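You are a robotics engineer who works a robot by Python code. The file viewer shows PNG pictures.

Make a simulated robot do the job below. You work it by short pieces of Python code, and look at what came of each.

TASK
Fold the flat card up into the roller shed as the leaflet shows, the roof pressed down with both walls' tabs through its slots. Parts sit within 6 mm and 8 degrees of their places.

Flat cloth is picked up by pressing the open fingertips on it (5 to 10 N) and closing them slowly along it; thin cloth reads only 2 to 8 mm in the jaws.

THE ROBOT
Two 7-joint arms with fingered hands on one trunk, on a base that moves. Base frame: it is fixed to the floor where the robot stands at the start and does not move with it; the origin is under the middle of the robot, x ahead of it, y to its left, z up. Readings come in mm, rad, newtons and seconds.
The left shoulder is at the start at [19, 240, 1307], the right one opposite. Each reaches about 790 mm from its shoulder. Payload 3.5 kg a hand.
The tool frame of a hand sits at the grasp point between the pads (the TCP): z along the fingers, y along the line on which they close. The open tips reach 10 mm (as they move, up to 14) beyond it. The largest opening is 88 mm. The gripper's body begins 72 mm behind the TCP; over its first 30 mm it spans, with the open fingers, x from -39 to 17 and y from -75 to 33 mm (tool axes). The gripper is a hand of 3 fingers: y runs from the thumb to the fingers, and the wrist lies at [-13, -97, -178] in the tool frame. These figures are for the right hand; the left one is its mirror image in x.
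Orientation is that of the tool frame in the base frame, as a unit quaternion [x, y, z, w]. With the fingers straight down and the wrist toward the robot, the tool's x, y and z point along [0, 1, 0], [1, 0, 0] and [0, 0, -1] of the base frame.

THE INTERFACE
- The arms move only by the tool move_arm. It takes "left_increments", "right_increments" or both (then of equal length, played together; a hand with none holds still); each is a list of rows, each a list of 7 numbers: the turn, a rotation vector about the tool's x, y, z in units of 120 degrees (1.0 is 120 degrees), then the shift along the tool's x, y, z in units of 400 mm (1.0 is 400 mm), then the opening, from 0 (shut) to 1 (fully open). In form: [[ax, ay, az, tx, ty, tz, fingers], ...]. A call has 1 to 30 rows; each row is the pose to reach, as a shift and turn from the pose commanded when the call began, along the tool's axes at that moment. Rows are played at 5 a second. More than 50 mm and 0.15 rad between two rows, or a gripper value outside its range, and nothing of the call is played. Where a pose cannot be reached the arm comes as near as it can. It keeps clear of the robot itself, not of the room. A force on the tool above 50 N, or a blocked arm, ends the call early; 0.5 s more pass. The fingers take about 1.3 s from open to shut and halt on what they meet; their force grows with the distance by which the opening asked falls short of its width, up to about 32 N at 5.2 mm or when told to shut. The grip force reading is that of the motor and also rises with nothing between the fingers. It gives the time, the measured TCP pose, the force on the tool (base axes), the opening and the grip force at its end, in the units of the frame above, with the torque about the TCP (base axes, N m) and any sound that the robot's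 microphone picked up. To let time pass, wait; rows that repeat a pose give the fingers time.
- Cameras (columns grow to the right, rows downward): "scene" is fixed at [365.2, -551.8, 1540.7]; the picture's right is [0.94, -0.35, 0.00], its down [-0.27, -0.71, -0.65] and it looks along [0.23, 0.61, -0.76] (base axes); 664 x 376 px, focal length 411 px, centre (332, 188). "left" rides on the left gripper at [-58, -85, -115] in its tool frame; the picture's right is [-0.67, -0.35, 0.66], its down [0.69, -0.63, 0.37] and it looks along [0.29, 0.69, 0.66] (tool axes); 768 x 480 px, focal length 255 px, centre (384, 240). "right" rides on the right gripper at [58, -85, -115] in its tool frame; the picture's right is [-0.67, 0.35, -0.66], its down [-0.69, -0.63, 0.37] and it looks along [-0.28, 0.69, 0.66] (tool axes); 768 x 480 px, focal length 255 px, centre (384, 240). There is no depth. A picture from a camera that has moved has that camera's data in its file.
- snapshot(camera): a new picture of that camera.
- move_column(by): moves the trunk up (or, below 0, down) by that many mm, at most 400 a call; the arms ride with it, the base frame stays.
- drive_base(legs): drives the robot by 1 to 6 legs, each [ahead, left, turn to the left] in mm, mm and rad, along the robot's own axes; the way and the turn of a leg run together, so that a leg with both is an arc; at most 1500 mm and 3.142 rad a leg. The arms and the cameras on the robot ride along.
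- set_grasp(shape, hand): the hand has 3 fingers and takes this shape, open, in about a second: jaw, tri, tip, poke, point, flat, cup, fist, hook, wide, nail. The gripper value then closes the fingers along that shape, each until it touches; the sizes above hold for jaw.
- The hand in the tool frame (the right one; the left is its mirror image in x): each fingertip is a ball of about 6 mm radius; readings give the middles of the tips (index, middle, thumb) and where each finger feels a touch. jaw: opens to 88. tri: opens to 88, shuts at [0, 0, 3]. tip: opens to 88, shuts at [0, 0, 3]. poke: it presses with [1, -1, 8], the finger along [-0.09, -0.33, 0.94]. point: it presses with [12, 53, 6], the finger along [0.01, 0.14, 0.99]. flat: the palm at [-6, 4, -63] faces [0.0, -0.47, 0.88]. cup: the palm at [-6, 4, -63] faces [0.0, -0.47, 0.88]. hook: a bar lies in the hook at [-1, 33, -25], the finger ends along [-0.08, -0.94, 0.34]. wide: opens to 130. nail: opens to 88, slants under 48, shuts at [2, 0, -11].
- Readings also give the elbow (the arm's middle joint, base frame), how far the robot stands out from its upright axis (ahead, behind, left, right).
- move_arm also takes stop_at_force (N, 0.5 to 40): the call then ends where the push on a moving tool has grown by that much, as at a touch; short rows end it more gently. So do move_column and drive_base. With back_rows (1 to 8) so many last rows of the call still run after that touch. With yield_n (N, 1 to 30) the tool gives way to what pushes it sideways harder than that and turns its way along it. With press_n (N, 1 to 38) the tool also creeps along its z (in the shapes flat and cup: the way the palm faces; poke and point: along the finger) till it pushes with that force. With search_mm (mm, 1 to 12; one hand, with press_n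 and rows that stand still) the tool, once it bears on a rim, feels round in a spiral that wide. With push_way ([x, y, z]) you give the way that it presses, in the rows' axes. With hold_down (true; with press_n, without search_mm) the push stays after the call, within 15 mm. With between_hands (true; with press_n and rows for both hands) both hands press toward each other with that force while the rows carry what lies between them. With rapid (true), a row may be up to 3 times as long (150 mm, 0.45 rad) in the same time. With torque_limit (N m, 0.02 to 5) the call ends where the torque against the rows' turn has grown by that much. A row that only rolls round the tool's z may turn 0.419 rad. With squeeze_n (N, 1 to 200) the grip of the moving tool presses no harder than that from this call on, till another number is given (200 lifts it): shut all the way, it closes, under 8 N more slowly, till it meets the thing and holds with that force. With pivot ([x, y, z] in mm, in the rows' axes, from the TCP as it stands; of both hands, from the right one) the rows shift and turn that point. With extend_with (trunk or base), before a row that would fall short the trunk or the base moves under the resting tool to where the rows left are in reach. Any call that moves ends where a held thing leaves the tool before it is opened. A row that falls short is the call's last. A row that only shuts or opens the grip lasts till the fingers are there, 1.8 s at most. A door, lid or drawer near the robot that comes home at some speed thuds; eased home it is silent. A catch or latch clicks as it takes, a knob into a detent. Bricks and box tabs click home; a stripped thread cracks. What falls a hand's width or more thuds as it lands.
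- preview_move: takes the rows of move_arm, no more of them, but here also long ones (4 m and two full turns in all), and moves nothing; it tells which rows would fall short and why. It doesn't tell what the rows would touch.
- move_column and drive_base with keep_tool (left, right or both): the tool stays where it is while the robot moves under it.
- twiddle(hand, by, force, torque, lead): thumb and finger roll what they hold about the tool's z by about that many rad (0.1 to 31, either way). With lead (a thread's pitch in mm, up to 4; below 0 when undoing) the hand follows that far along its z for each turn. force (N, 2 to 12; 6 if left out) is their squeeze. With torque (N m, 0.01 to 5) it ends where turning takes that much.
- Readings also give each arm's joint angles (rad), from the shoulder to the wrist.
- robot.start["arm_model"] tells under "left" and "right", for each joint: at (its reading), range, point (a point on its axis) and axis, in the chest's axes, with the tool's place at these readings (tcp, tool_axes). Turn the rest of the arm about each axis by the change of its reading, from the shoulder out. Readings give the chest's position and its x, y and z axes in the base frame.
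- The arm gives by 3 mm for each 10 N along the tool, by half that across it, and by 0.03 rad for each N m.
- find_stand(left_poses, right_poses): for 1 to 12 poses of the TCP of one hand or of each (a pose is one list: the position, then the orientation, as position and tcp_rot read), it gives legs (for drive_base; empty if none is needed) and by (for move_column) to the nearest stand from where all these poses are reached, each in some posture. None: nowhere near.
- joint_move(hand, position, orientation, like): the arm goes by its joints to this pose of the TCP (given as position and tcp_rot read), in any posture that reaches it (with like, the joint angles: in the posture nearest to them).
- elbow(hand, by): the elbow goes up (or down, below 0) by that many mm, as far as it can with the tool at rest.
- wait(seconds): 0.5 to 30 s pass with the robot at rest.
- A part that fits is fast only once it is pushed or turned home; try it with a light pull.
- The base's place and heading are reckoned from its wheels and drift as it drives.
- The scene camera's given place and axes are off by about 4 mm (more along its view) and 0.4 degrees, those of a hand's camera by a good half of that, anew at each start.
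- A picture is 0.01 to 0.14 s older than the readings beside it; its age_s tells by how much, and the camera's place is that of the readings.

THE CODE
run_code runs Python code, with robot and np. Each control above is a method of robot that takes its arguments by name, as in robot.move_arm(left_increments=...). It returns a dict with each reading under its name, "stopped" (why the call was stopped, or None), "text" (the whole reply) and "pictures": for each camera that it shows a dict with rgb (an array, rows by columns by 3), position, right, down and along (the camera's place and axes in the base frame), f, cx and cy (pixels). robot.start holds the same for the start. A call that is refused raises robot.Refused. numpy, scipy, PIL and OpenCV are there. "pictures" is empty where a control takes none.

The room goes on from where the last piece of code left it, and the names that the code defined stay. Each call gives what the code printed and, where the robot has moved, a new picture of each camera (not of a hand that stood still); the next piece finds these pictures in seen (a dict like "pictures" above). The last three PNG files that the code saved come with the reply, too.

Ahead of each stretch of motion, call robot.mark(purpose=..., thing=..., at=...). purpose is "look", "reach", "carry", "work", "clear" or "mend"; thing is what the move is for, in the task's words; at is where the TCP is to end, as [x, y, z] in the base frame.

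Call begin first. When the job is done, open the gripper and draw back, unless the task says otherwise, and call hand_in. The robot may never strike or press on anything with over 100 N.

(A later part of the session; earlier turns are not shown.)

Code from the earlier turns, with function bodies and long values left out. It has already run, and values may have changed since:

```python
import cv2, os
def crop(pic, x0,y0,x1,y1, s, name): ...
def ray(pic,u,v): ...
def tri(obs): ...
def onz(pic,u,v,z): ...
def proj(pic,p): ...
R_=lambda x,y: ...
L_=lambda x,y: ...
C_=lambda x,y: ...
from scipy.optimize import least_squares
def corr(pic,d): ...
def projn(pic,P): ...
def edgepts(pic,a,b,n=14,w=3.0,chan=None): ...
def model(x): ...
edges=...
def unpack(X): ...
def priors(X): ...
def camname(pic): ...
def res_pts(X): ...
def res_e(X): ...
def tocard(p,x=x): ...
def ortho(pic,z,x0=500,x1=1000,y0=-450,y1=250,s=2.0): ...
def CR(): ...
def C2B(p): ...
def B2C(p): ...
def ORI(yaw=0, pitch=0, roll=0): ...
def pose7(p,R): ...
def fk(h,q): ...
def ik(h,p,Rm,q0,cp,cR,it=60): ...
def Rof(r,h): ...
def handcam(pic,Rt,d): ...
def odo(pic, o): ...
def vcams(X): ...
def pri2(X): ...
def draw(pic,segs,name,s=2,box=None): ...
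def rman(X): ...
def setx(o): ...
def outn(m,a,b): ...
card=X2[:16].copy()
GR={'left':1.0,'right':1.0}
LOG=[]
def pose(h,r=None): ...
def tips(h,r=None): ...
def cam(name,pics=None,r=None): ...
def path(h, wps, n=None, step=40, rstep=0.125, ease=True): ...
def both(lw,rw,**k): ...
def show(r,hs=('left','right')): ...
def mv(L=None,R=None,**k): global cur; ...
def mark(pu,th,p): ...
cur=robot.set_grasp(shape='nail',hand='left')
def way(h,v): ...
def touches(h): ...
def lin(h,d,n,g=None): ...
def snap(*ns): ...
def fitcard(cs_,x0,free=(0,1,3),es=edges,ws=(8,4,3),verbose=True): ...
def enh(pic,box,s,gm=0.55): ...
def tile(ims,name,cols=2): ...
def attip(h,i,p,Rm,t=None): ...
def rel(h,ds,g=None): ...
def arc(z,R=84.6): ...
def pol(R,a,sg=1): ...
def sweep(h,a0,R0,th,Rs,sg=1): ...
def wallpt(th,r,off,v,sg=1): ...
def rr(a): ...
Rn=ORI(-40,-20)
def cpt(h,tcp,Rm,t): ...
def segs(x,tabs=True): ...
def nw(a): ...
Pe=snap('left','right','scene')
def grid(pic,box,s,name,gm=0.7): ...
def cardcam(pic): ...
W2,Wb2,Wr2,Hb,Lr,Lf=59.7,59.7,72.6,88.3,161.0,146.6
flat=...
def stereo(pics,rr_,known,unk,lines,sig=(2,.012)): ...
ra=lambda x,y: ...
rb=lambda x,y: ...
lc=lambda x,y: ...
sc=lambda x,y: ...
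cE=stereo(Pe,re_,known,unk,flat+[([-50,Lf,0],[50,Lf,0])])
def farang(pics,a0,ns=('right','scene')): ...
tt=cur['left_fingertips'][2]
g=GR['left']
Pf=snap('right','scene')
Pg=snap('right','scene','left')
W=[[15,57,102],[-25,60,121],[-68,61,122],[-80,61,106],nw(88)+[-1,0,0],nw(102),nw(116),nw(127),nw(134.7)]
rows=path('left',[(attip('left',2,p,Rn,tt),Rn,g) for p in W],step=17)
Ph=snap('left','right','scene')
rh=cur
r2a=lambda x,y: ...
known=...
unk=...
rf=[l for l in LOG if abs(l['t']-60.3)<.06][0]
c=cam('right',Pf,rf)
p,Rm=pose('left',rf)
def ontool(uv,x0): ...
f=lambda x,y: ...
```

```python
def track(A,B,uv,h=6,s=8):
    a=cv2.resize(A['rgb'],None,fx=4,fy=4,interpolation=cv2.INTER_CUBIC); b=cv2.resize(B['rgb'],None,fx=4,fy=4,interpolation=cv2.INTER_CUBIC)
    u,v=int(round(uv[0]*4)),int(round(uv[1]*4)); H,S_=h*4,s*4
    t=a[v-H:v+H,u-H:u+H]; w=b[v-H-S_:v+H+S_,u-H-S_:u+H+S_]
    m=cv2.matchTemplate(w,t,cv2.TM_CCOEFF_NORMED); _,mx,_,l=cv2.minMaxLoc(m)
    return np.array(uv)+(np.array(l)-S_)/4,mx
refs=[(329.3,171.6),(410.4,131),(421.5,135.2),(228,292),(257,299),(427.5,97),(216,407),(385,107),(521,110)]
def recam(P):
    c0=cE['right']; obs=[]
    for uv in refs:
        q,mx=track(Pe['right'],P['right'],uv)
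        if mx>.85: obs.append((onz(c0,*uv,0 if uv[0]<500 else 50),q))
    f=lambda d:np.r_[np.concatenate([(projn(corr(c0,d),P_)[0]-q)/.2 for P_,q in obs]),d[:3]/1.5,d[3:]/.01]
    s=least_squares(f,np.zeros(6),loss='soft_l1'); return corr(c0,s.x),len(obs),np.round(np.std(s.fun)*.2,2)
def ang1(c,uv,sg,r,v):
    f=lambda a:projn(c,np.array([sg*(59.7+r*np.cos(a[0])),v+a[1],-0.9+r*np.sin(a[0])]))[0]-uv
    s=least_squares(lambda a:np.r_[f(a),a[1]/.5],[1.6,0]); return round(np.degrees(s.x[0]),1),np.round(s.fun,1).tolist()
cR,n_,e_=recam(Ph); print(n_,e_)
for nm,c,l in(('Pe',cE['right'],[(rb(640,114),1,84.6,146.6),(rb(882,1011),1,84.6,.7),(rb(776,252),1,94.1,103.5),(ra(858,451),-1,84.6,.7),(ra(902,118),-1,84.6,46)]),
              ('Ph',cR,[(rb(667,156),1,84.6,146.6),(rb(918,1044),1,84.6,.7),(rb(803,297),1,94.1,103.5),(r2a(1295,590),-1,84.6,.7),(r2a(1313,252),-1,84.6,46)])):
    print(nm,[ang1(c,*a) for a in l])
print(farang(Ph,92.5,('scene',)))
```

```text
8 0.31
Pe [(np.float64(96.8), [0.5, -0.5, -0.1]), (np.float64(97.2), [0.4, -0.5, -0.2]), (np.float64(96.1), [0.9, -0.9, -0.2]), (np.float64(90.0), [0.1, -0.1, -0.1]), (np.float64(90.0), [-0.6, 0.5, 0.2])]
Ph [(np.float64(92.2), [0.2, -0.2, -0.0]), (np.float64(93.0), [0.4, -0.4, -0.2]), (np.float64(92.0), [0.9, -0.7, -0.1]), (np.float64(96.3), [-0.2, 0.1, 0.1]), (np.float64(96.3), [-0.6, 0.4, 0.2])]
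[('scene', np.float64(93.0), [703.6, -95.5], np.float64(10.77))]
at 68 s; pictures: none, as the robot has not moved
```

```python
ti=cur['left_fingertips'][0]; g=GR['left']; Rq=ORI(-40,10)
W=[([-35,45,116],ORI(-40,-14)),([-33,90,112],ORI(-40,2)),([-34,107,95],Rq),([-38,108,82],Rq),([-50.3,108,81],Rq)]
mark('work','set the near side wall upright',attip('left',0,W[-1][0],Rq,ti))
mv(L=path('left',[(attip('left',0,p,Rm,ti),Rm,g) for p,Rm in W],step=14,rstep=.1)); print(touches('left'))
Pi=snap('right'); cR,n_,e_=recam(Pi); print(n_,e_)
grid(Pi['right'],(340,0,440,110),10,'a.png')
```

```text
t 70.8 stopped: None {}
left tcp [-70.68 127.06  73.7 ] F [ 0.21 -1.06  1.1 ] w 42.7 gf 0.1 tips [[-49.6, 108.2, 79.8], [-63.3, 128.9, 112.9], [-90.3, 143.0, 89.7]] {}
  | right_still pressing with: 22
  | right_touch: [[8.1, 28.1, 9.9], [-6.4, 25.4, 9.8], [2.7, -29.6, 8.7]]
  | left joints allow a turn about the tool's z of: [5.061, -0.698]
None
8 0.19
at 71 s; pictures: scene, left, a.png
```

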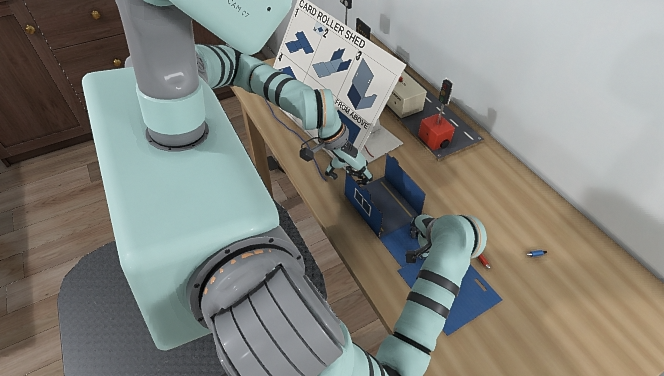

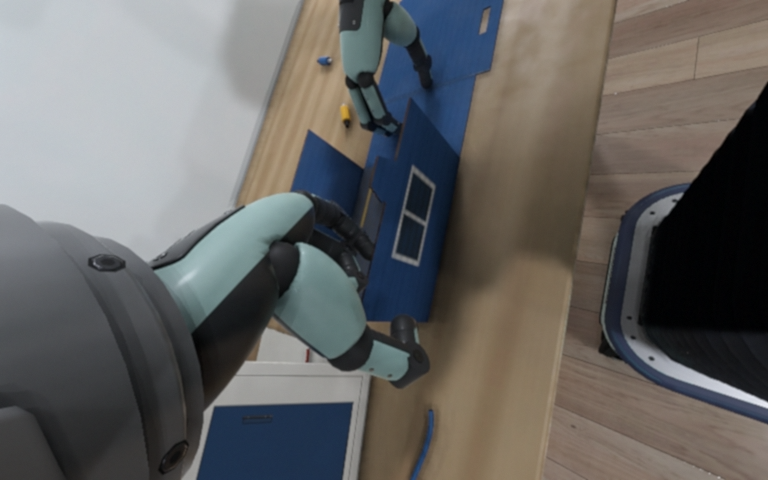

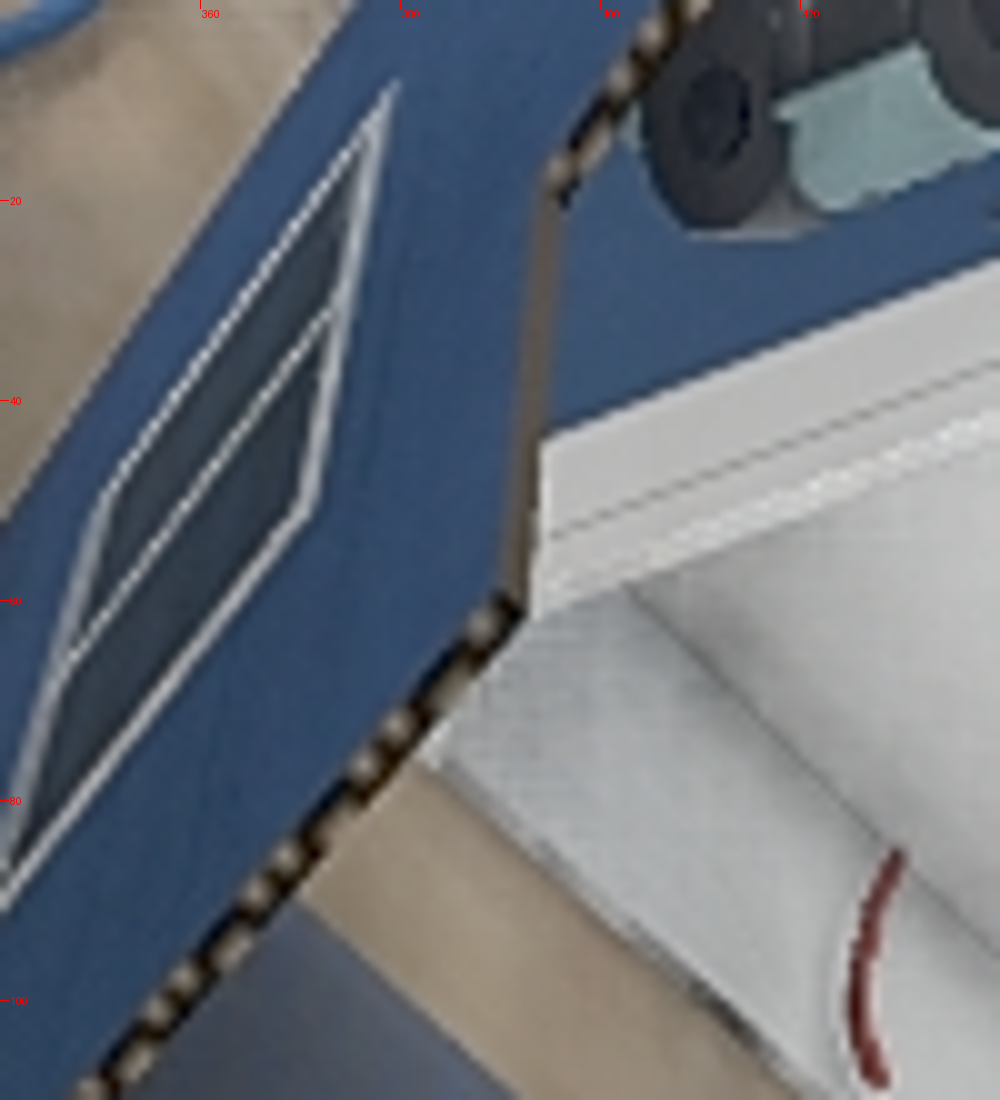

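```python
print(ang1(cR,(391.0,60.3),-1,84.6,.7),ang1(cR,(395.3,18.5),-1,84.6,46))
q,mx=track(Ph['right'],Pi['right'],rb(918,1044)); print(mx,ang1(cR,q,1,84.6,.7))
Rh=ORI(-55,0)
print(robot.preview_move(left_increments=path('left',[([0,128,12],Rh,0)],step=25))['text'])
for yaw in (75,):
    print(robot.preview_move(right_increments=path('right',[([0,-100,50],ORI(yaw,-4),.5),([0,-232,0],ORI(yaw,-7),.45),([0,-190,115],ORI(yaw,-7),.45),([0,-95,160],ORI(yaw,-7),.45)]))['text'])
```

```text
(np.float64(91.4), [0.1, -0.1, -0.0]) (np.float64(91.3), [-0.7, 0.6, 0.2])
0.976419985294342 (np.float64(93.1), [0.3, -0.4, -0.2])
every row is in reach
left fingertips at the last pose, as now bent (base frame): [[697.0, 11.0, 785.0], [681.0, 38.0, 813.0], [658.0, 50.0, 785.0]]
every row is in reach
right fingertips at the last pose, as now bent (base frame): [[718.0, -163.0, 913.0], [732.0, -164.0, 913.0], [719.0, -216.0, 908.0]]
at 71 s; pictures: scene
```

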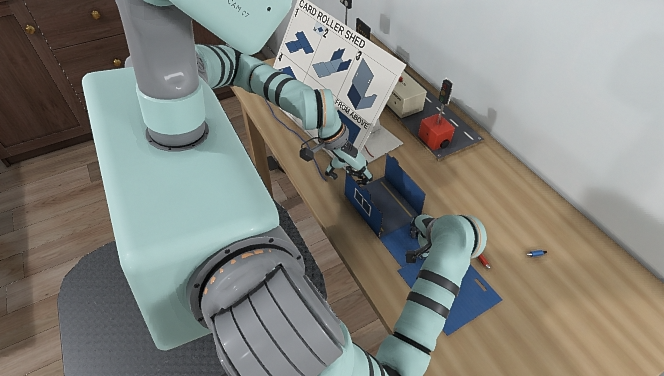

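```python
rg_=[l for l in LOG if abs(l['t']-61.2)<.06][0]
grid(Pg['left'],(400,220,540,340),10,'a.png',.6); grid(Pg['left'],(640,40,768,480),4,'b.png',.6); grid(Pg['left'],(270,330,490,480),6,'c.png',.6)
```

```text
at 71 s; pictures: a.png, b.png, c.png
```

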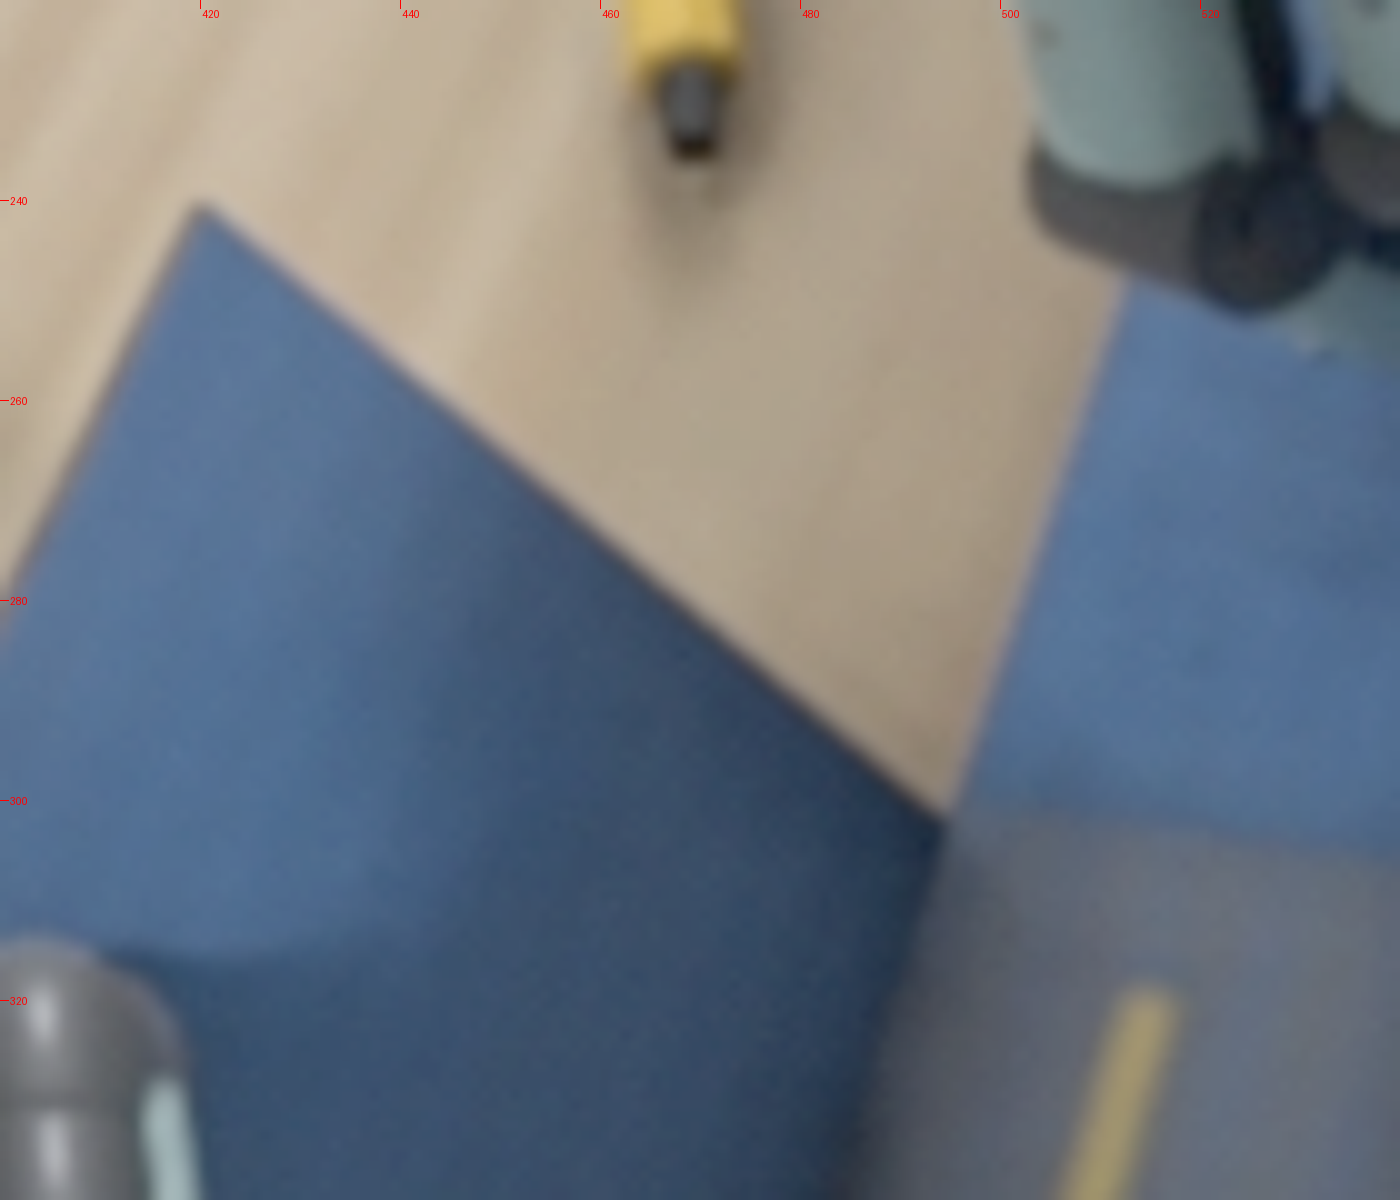

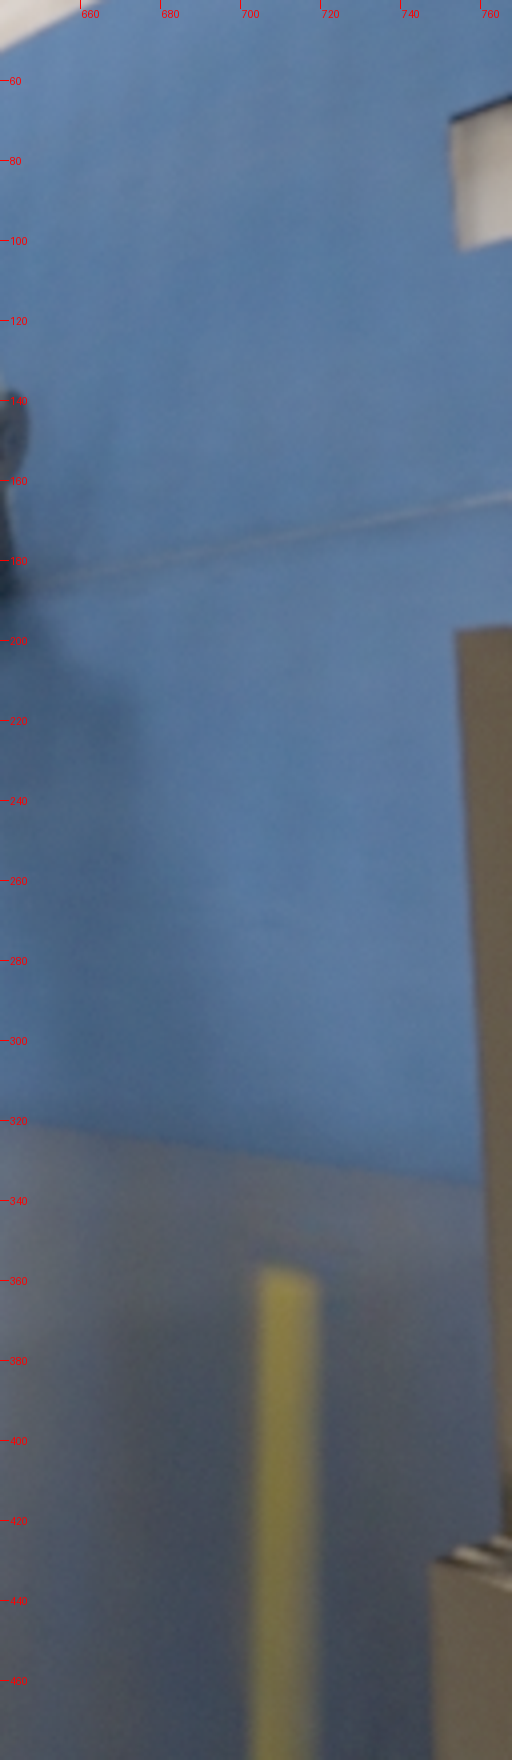

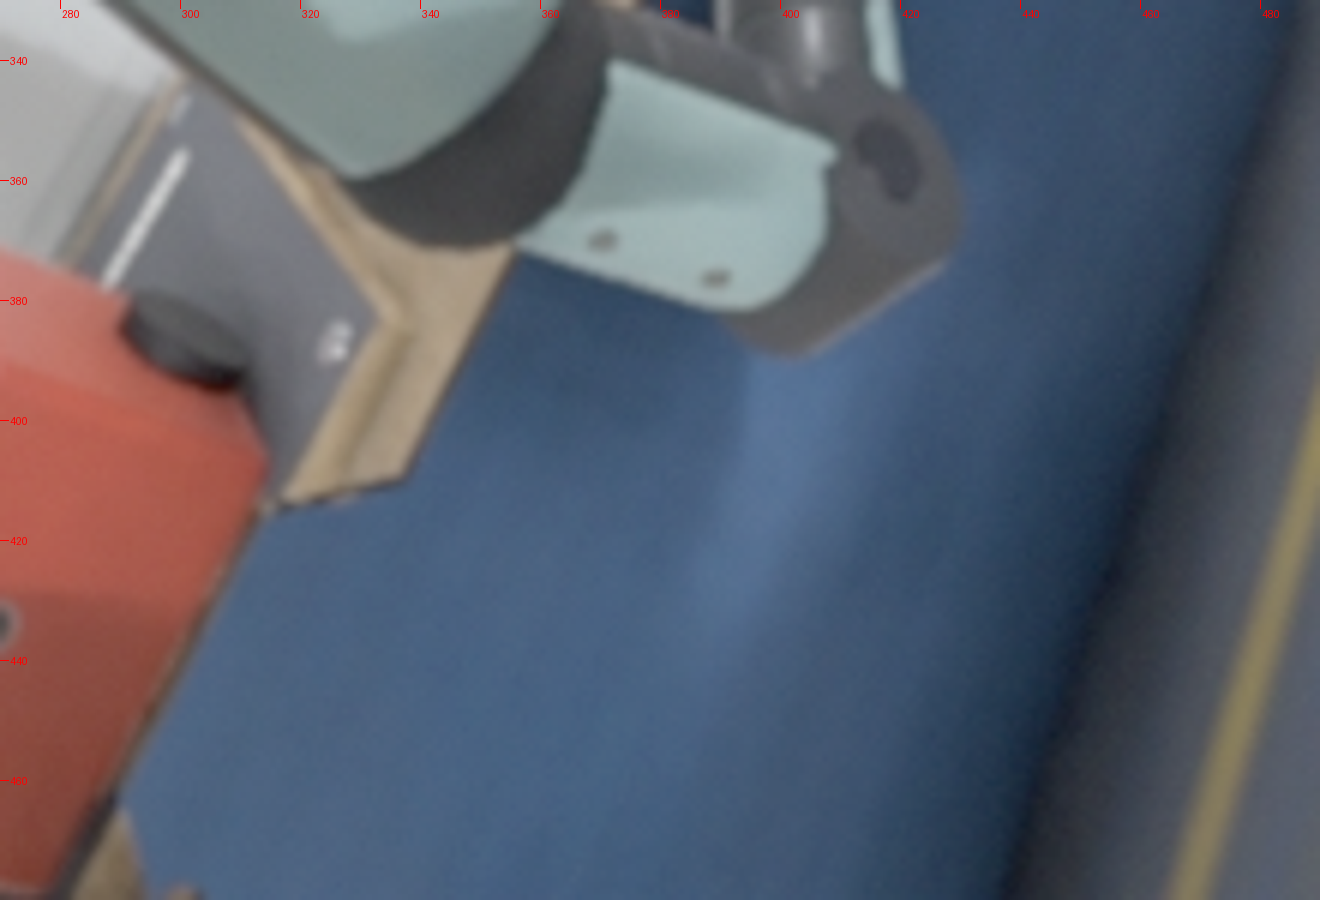

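```python
cRg,n_,e_=recam(Pg)
c0=cardcam(cam('left',Pg,rg_))
kp=[([40.8,9.4,0],(515,318.5)),([-40.8,9.4,0],(712.3,357.8)),([59,0.3,0],(494.8,302.3)),([-53.7,-134.6,0],(754.8,102.8)),([-53.7,-165.2,0],(752.5,69.5)),([-58.8,0.7,83.7],(754,197.5))]
kl=[([40.8,20,0],[40.8,120,0],[(511,330),(469,478),(486,420)][:2]),([-40.8,20,0],[-40.8,120,0],[(710.5,478)]),([-50,0,0],[50,0,0],[(645,320.8),(760,336.2),(535,305)])]
def f(d):
    c=corr(c0,d); r=[(projn(c,np.array(P_,float))[0]-uv)/(.7 if P_[2]==0 else 6) for P_,uv in kp]
    for a,b,e in kl:
        A,B=projn(c,np.array([a,b],float));t=(B-A)/np.linalg.norm(B-A);r.append((np.array(e)-A)@[-t[1],t[0]]/.7)
    return np.r_[np.concatenate(r),d[:3]/2,d[3:]/.008]
s=least_squares(f,np.zeros(6),loss='soft_l1'); print(s.x*[1,1,1,1e3,1e3,1e3],s.fun.round(1)); cL=corr(c0,s.x)
print([ang1(cL,*a) for a in(((420.2,240.3),1,84.6,.7),((337.5,409.3),1,84.6,98.5),((314,414.8),1,94.1,103.5),((289,463.5),1,94.1,123))])
q,mx=track(Ph['right'],Pg['right'],rb(918,1044)); print(tri([(cL,420.2,240.3),(cRg,*q)]))
print(tri([(cL,314,414.8),(cR_:=recam(Ph)[0],*rb(803,297))]),tri([(cL,289,463.5),(cR_,*rb(776,196))]))
```

```text
[ 0.54  0.3  -0.36 -0.61  2.87  5.74] [ 0.5 -1.5  0.2 -3.4  1.  -1.  -0.4 -0.  -0.3 -0.5 -0.4 -0.8  0.9 -2.3  0.3  2.9  4.7  2.8  0.3  0.2 -0.2 -0.1  0.4  0.7]
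[(np.float64(92.0), [-0.2, -1.6, 1.1]), (np.float64(93.0), [0.6, -0.5, 0.9]), (np.float64(92.6), [1.0, -0.6, 1.3]), (np.float64(92.8), [1.2, -0.4, 1.3])]
(array([57.14,  1.79, 82.78]), [0.0, 0.0])
(array([ 57.75, 105.31,  92.13]), [0.0, 0.0]) (array([ 57.25, 124.82,  92.61]), [0.2, 0.2])
at 71 s; pictures: none, as the robot has not moved
```

```python
card[7]=np.radians(91.4); card[8]=np.radians(92.1); card[:2]=[703.4,-95.3]
Lw=[([-62,125,87],Rq,42/88),([-32,126,92],ORI(-46,7),30/88),([-4,128,72],ORI(-53,2),8/88),([0,128,35],Rh,0),([0,128,2],Rh,0)]
p0=B2C(pose('right')[0]); Rt=ORI(75,-7)
Rw=[(p0+[0,-2,14],pose('right')[1],GR['right']),([2,-130,45],ORI(72,-3),.75),([6,-225,38],Rt,1)]
Lr,Rr=both(Lw,Rw,step=18)
print(len(Lr),robot.preview_move(left_increments=Lr,right_increments=Rr)['text'])
mark('reach','floor of the shed (left hand), end of the roof (right hand)',[0,128,2])
mv(Lr,Rr,); print(cur['left_fingertips'],B2C(cur['left_elbow']))
mark('work','hold the floor down',[0,128,-4])
mv(L=[[0,0,0,0,0,2/400,0]]*7,press_n=16,hold_down=True); print(cur['left_fingertips'],touches('left'))
mark('reach','end of the roof',[6,-230,0])
cur=robot.set_grasp(shape='nail',hand='right'); GR['right']=1.0; show(cur,['right'])
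Pj=snap('left','right','scene')
for n in ('right','scene'): y_=fitcard([cam(n,Pj)],card,free=(0,1,3),es=edges[7:],ws=(10,4,3))
draw(cam('right',Pj),segs(card),'a.png',s=2)
```

```text
14 every row is in reach
left fingertips at the last pose, as now bent (base frame): [[697.0, 11.0, 775.0], [681.0, 37.0, 803.0], [658.0, 50.0, 775.0]]
right fingertips at the last pose, as now bent (base frame): [[748.0, -291.0, 792.0], [762.0, -292.0, 792.0], [749.0, -344.0, 787.0]]
t 74.7 stopped: None {}
left tcp [ -1.14 129.29   1.4 ] F [-0.33 -0.14 -0.3 ] w 0.2 gf 32.0 tips [[-3.2, 125.4, 13.1], [4.0, 134.2, 51.2], [-3.5, 132.7, 13.8]] {}
right tcp [   6.53 -227.13   29.8 ] F [-0.45 -0.22 -0.5 ] w 81.9 gf 0.0 tips [[14.4, -179.5, 32.0], [28.4, -181.1, 32.2], [-5.9, -275.0, 22.8]] {}
  | left joints allow a turn about the tool's z of: [4.363, -1.92]
  | right joints allow a turn about the tool's z of: [1.92, -3.665]
[[-4.0, 2.0, -11.7], [6.8, -1.3, -49.8], [0.0, -4.2, -12.4]] [-217.59  444.03  206.5 ]
t 76.4 stopped: None {}
left tcp [ -0.22 127.18  -4.7 ] F [-1.81  2.28 16.8 ] w 0.2 gf 32.1 tips [[-2.3, 123.4, 7.0], [4.9, 133.2, 45.3], [-3.1, 130.1, 8.1]] {}
  | left_mean force: [-1.31, 1.97, 15.43]
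  | left_still pressing with: 16
  | right_mean force: [0.09, 0.03, 0.08]
  | left joints allow a turn about the tool's z of: [4.363, -1.92]
[[-4.0, 2.0, -11.7], [7.1, -1.8, -50.1], [-0.8, -4.0, -12.8]] None
t 77.5 stopped: None {}
right tcp [   5.13 -227.57   29.8 ] F [-0.53 -0.1  -0.3 ] w 80.9 gf 0.0 tips [[17.9, -180.9, 33.4], [10.9, -236.7, 67.2], [-7.3, -275.4, 22.8]] {}
  | left_still pressing with: 16
{'ox': 704.43, 'oy': -93.75, 'yaw': 10.55} n 118 med 0.08
{'ox': 703.94, 'oy': -95.59, 'yaw': 10.56} n 128 med 0.04
at 78 s; pictures: scene, right, left, a.png
```

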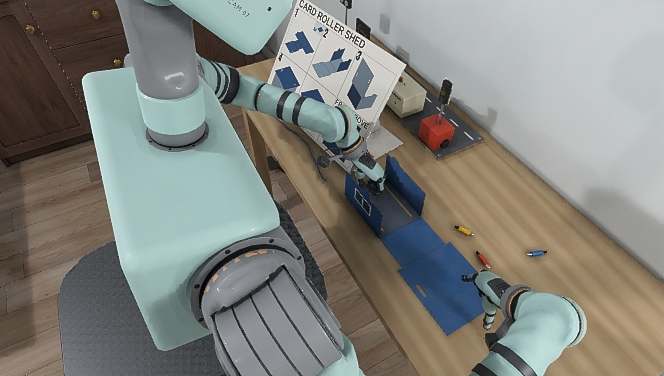

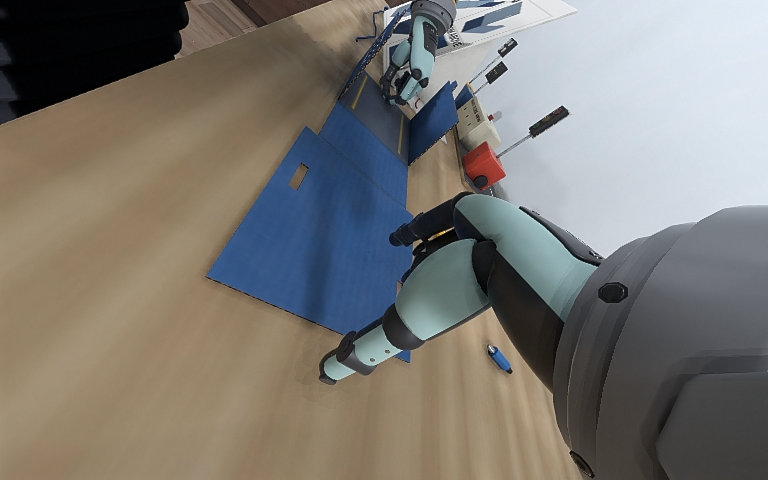

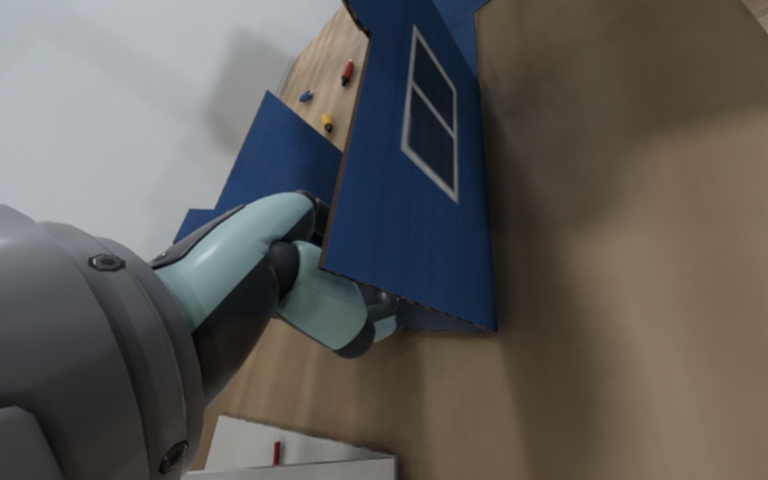

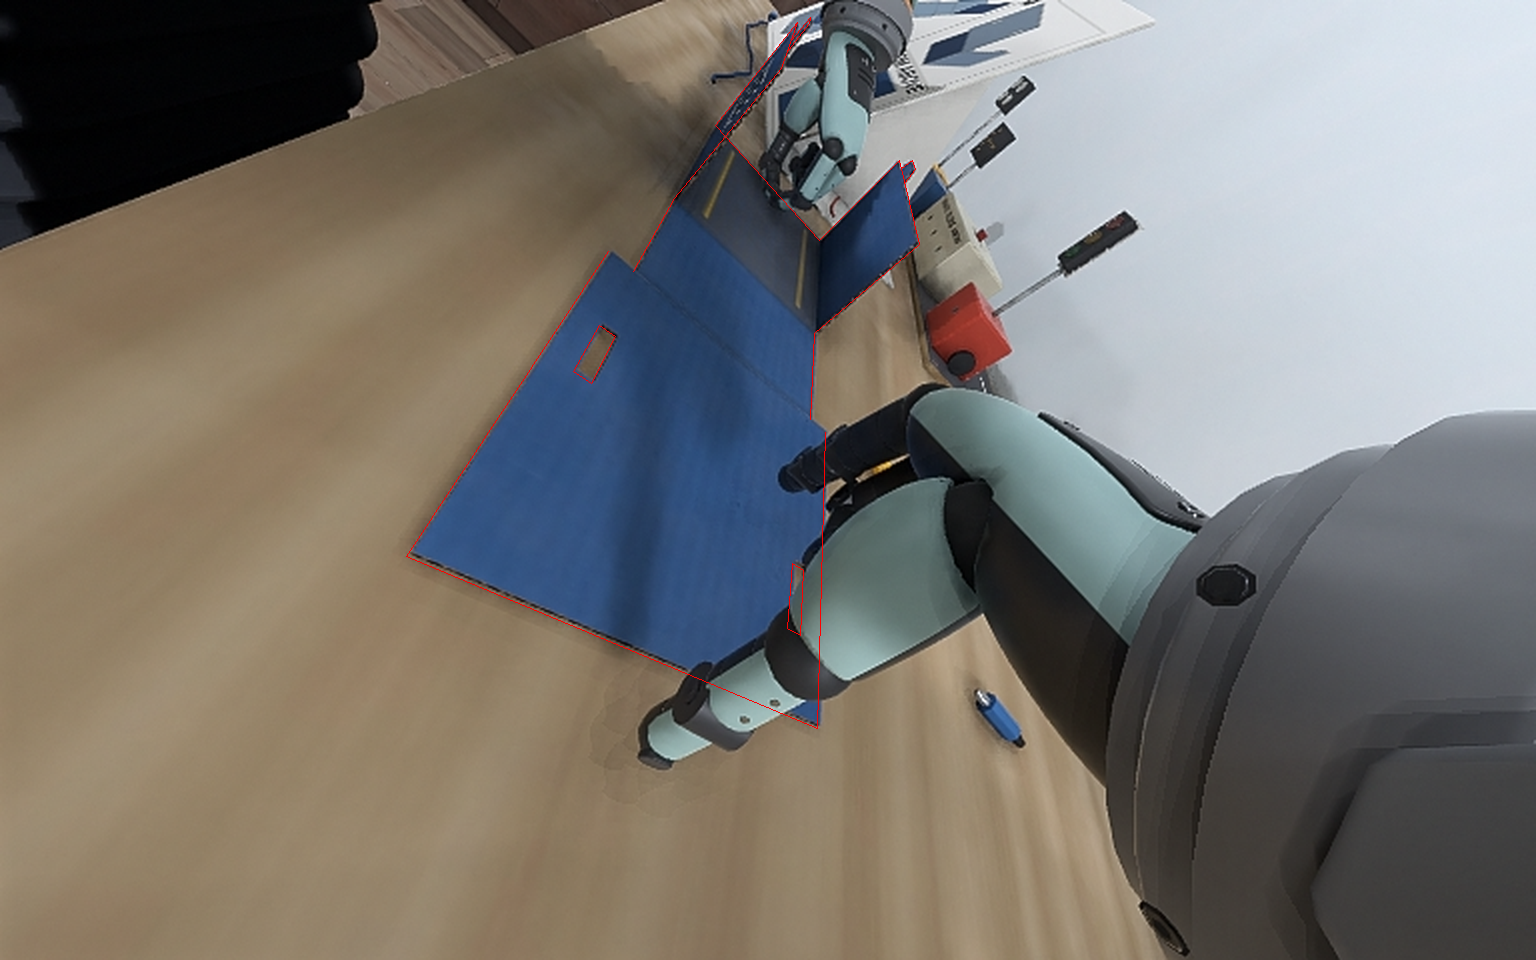

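```python
card[0],card[1],card[3]=704.2,-94.6,np.radians(10.56)
tR=[0.3,-26.7,-12.0]; g=40/88
mark('reach','end edge of the roof',attip('right',2,[-2,-260,5],Rt,tR))
rows=path('right',[(attip('right',2,[-2,-260.5,26],Rt,tR),Rt,60/88),(attip('right',2,[-2,-260.5,17],Rt,tR),Rt,g),(attip('right',2,[-2,-260.5,8.5],Rt,tR),Rt,g)],n=7)
mv(R=rows); print(cur['right_fingertips'])
mv(R=lin('right',[0,0,-1.5],2)+[lin('right',[0,0,-1.5],1)[0]]*3,press_n=2.5,push_way=way('right',[0,0,-1])); print(cur['right_fingertips'],touches('right'))
Pk=snap('right'); y_=fitcard([cam('right',Pk)],card,free=(0,1,3),es=edges[7:],ws=(10,4,3)); print([tocard(C2B(t),y_) for t in tips('right')])
enh(Pk['right'],(310,260,430,400),8).save('a.png')
```

```text
t 80.5 stopped: None {}
right tcp [   4.97 -237.43    2.7 ] F [ -2.31 -13.5    8.7 ] w 38.7 gf 0.2 tips [[1.5, -232.2, 22.7], [9.3, -246.9, 45.1], [-0.3, -252.2, 5.3]] {'right_touch': [None, None, [3.1, -14.5, 3.4]]}
  | left_still pressing with: 16
  | right_touch: [-, -, [3.1, -14.5, 3.4]]
  | right joints allow a turn about the tool's z of: [1.745, -3.491]
[[4.8, 6.3, -19.4], [-6.4, -3.3, -43.1], [1.3, -15.3, -4.3]]
t 81.6 stopped: None {}
right tcp [   6.53 -232.33   -3.3 ] F [-0.01  0.51  1.  ] w 40.5 gf 0.0 tips [[12.3, -208.0, 9.2], [10.5, -242.5, 36.0], [-0.6, -259.4, 4.4]] {}
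  | left_mean force: [0.02, 1.15, 15.14]
  | left_still pressing with: 16
  | right_mean force: [-0.27, 0.07, 0.32]
  | right joints allow a turn about the tool's z of: [1.745, -3.491]
[[0.8, 26.4, -9.3], [-6.3, -3.8, -40.1], [-0.1, -26.8, -11.2]] None
{'ox': 704.46, 'oy': -91.67, 'yaw': 10.66} n 115 med 0.12
[array([  11.13, -210.82,    9.25]), array([   9.29, -245.37,   35.97]), array([  -1.85, -262.23,    4.44])]
at 82 s; pictures: scene, right, a.png
```

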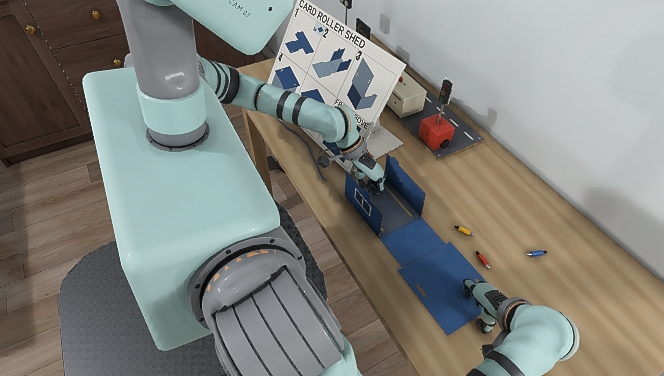

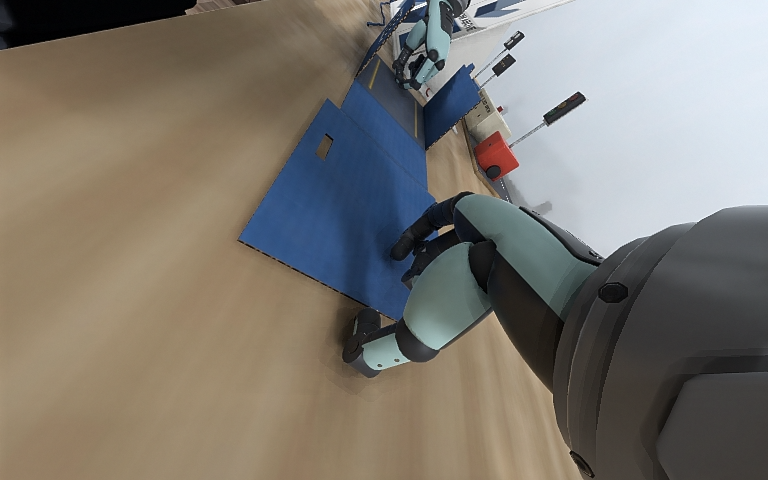

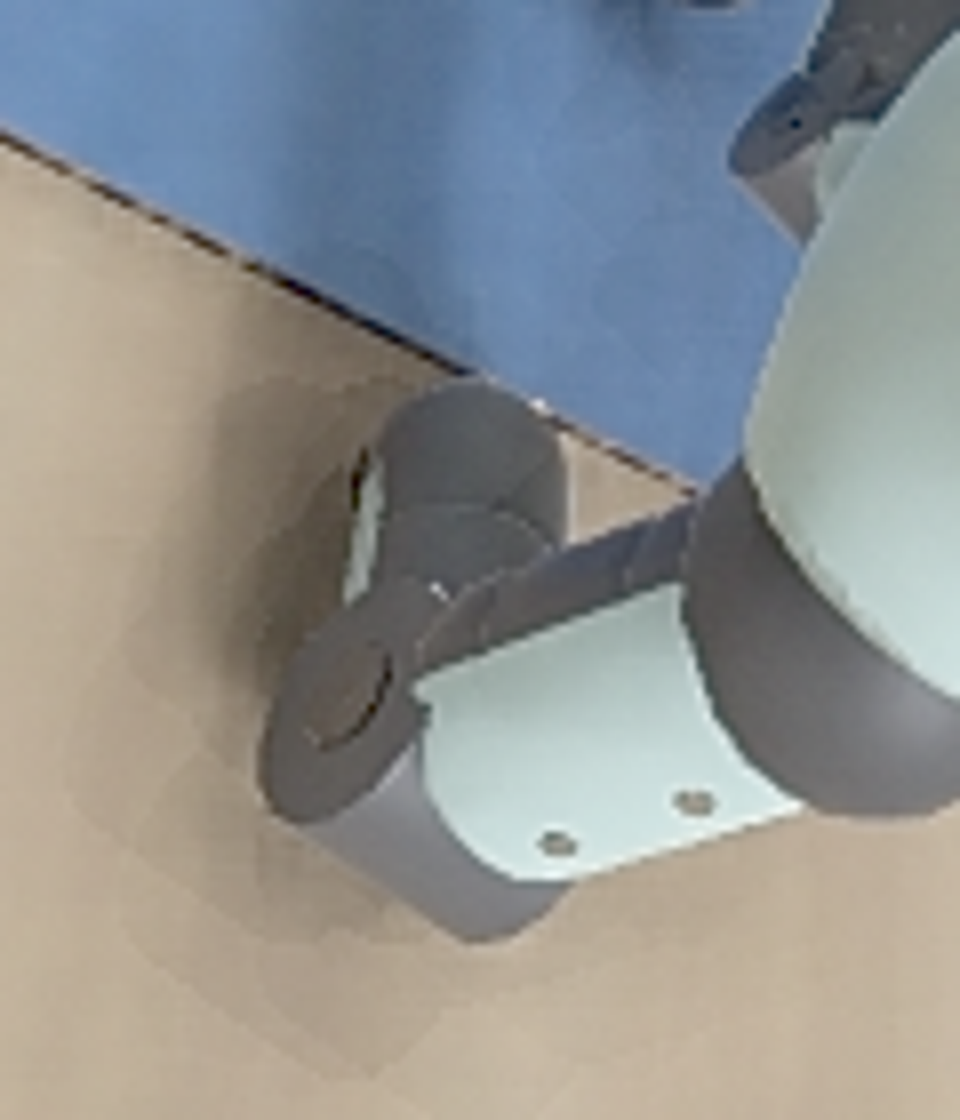

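```python
y_=fitcard([cam('scene')],card,free=(0,1,3),es=edges[7:],ws=(4,3))
if np.linalg.norm(y_[:2]-[703.94,-95.59])<1.5:
    mark('work','get the nail against the roof\'s end',B2C(pose('right')[0])+[0,8,0])
    rows=[[0,0,0,0,0,0,GR['right']]]*2+lin('right',[0,9.3,0],6)
    mv(R=rows+[rows[-1]]*2,press_n=2.5,push_way=way('right',[0,0,-1]),stop_at_force=9); print(cur['right_fingertips'],touches('right'))
```

```text
{'ox': 704.08, 'oy': -95.38, 'yaw': 10.72} n 135 med 0.07
t 83.9 stopped: None {}
right tcp [   4.73 -226.2    -3.7 ] F [ 1.14 -5.91  3.5 ] w 40.1 gf 0.1 tips [[10.5, -201.8, 8.7], [8.9, -236.2, 35.6], [-2.8, -253.4, 4.0]] {'right_touch': [None, None, [2.4, -25.2, -4.6]]}
  | left_mean force: [0.5, 3.06, 15.27]
  | left_still pressing with: 16
  | right_mean force: [1.27, -5.24, 3.68]
  | right_touch: [-, -, [2.4, -25.2, -4.6]]
  | right joints allow a turn about the tool's z of: [1.745, -3.491]
[[0.8, 26.4, -9.3], [-6.3, -3.8, -40.1], [0.3, -27.1, -11.0]] [None, None, [-4.2, -250.3, -2.1]]
at 84 s; pictures: scene, right
```

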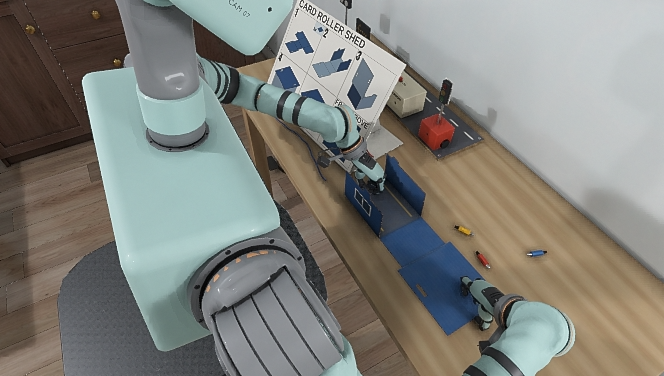

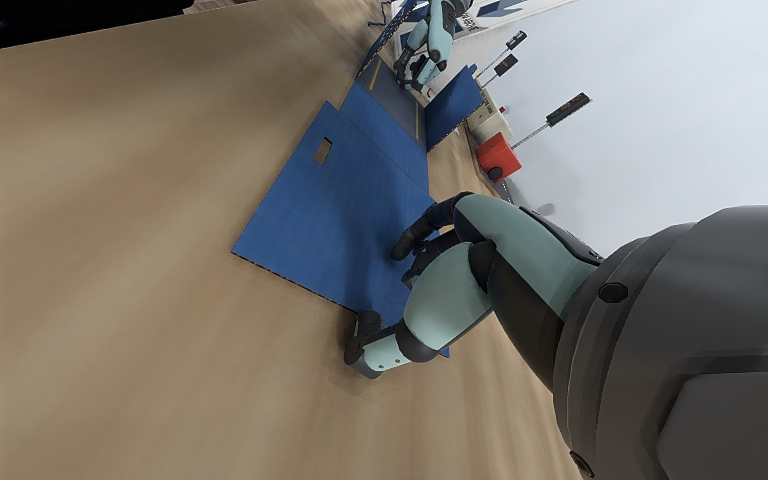

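```python
def rp(R,a): a=np.radians(a); return np.array([0,-R*np.cos(a),R*np.sin(a)])
ds=[rp(R,a)-rp(158,0) for R,a in((157.8,.5),(157.5,1.3),(157.3,2.7),(157.3,4.7),(157.3,7.3))]
mark('work','lift the end of the roof',B2C(pose('right')[0])+ds[-1])
mv(R=rel('right',ds)); print(cur['right_fingertips'],touches('right'))
Pl=snap('right','scene'); y=card.copy(); y[10]=np.radians(7)
for n in Pl: y_=fitcard([cam(n,Pl)],y,free=(0,1,3,10),es=edges[7:],ws=(10,4,3))
```

```text
t 85.3 stopped: None {}
right tcp [   4.24 -224.99   16.5 ] F [ 0.75 -9.6   0.8 ] w 40.4 gf 0.1 tips [[9.9, -200.5, 28.8], [8.5, -234.8, 55.9], [-3.8, -252.5, 24.4]] {'right_touch': [None, None, [5.5, -24.3, -5.1]]}
  | left_still pressing with: 16
  | right_touch: [-, -, [5.5, -24.3, -5.1]]
  | right joints allow a turn about the tool's z of: [1.92, -3.665]
[[0.8, 26.4, -9.3], [-6.3, -3.8, -40.1], [0.9, -27.5, -11.1]] [None, None, [-7.3, -247.5, 18.8]]
{'ox': 703.8, 'oy': -86.41, 'yaw': 10.4, 'ar': 3.45} n 110 med 0.11
{'ox': 703.89, 'oy': -95.92, 'yaw': 10.12, 'ar': 7.8} n 126 med 0.08
at 85 s; pictures: scene, right
```

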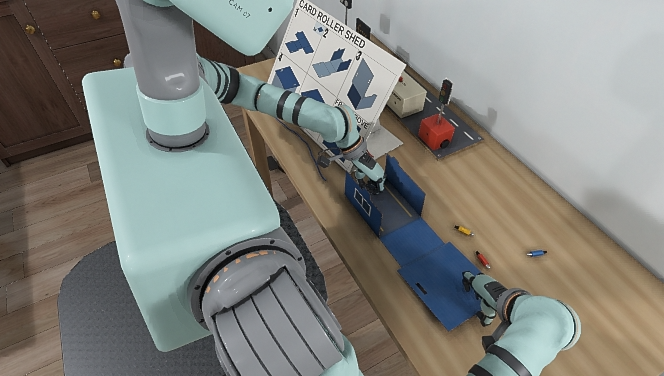

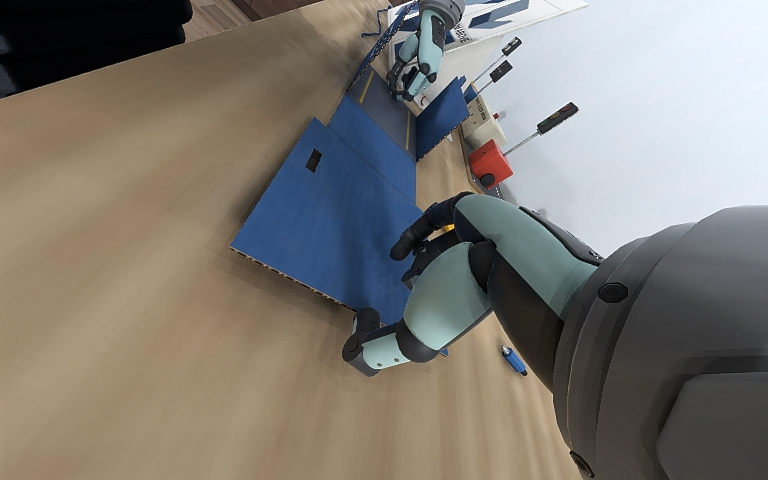

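```python
ds=[rp(R,a)-rp(157.3,7.3) for R,a in((157.8,11),(158.3,17),(158.5,24),(158.5,31),(158.5,38))]
mark('work','lift the end of the roof',B2C(pose('right')[0])+rp(158.5,70)-rp(157.3,7.3))
mv(R=rel('right',ds)); print(cur['right_fingertips'],touches('right'))
F=CR().T@np.array(cur['right_wrist_force']); N=F@rp(1,38); print('radial',N)
if N>1.5:
    R2=158.5+float(np.clip((N-6)*0.35,-1.2,1.5))
    ds=[rp(R,a)-rp(158.5,38) for R,a in(((158.5+R2)/2,44),(R2,52),(R2,60),(R2,67),(R2,71))]
    mv(R=rel('right',ds)); print(cur['right_fingertips'],touches('right'))
    F=CR().T@np.array(cur['right_wrist_force']); N=F@rp(1,71); print('radial',N,R2)
```

```text
t 86.8 stopped: None {}
right tcp [   4.62 -194.03   94.7 ] F [ 2.2  -6.21  4.9 ] w 40.9 gf 0.0 tips [[10.2, -169.5, 107.0], [8.8, -203.8, 134.1], [-5.0, -219.6, 103.8]] {'right_touch': [None, None, [8.1, -22.0, -7.3]]}
  | left_still pressing with: 16
  | right_touch: [-, -, [8.1, -22.0, -7.3]]
  | right joints allow a turn about the tool's z of: [2.094, -3.84]
[[0.8, 26.4, -9.3], [-6.3, -3.8, -40.1], [2.9, -25.9, -12.2]] [None, None, [-8.9, -214.0, 99.5]]
radial 7.908898683365103
t 88.2 stopped: None {}
right tcp [   5.06 -118.54  149.1 ] F [ 2.03 -1.09  3.  ] w 40.5 gf 0.0 tips [[10.6, -94.0, 161.4], [9.1, -128.4, 188.5], [-6.3, -145.2, 157.8]] {'right_touch': [None, None, [2.5, -23.3, -5.2]]}
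  | left_still pressing with: 16
  | right_touch: [-, -, [2.5, -23.3, -5.2]]
  | right joints allow a turn about the tool's z of: [1.92, -4.189]
[[0.8, 26.4, -9.3], [-6.3, -3.8, -40.1], [4.3, -27.4, -12.0]] [None, None, [-3.3, -140.9, 151.5]]
radial 3.1918572605482542 159.1681145391778
at 88 s; pictures: scene, right
```

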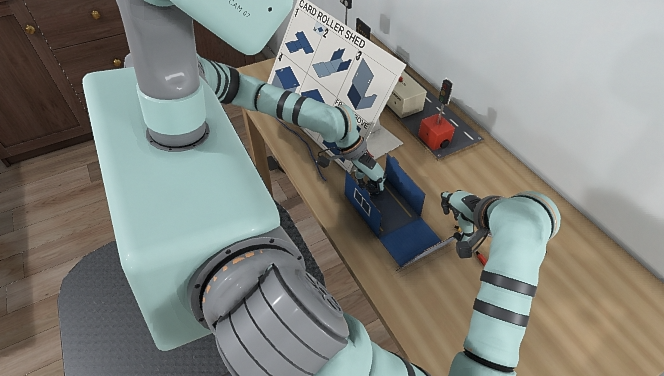

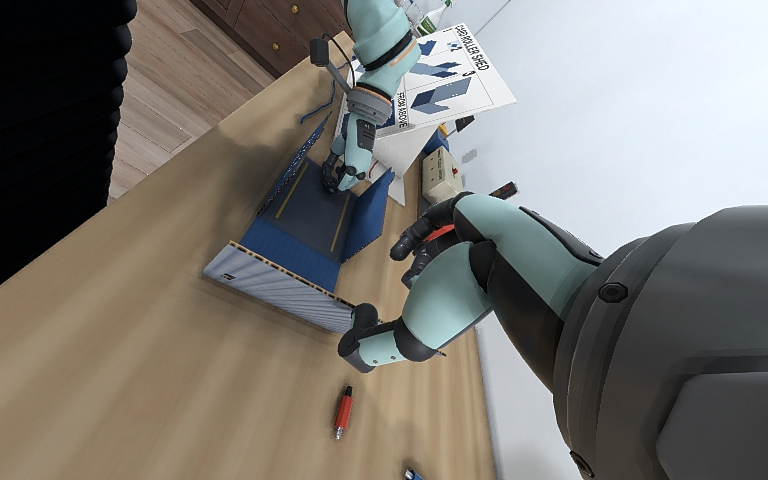

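```python
Pm=dict(seen); rm=cur
ds=[rp(R,a)-rp(R2,71) for R,a in((159.1,66),(159.3,57),(159.6,47),(160,39),(163,35),(172,33),(186,30))]+[np.array([0,-178,90])-rp(R2,71)]
mark('clear','end of the roof',B2C(pose('right')[0])+ds[-1])
mv(R=rel('right',ds)); print(touches('right'))
Pn=snap('right','scene'); y=card.copy(); y[3]=np.radians(10.2)
draw(cam('right',Pm,rm),segs(y),'a.png',s=4,box=(190,90,450,350))
y[10]=np.radians(27); draw(cam('scene',Pn),segs(y),'b.png',s=6,box=(330,140,520,340))
```

```text
t 90.4 stopped: None {}
right tcp [   4.24 -244.62   86.6 ] F [ 0.11  0.59 -0.1 ] w 39.8 gf 0.0 tips [[9.8, -220.2, 99.1], [8.2, -254.7, 125.9], [-2.5, -271.2, 94.5]] {}
  | left_still pressing with: 16
  | right joints allow a turn about the tool's z of: [2.443, -3.84]
None
at 90 s; pictures: scene, right, a.png, b.png
```

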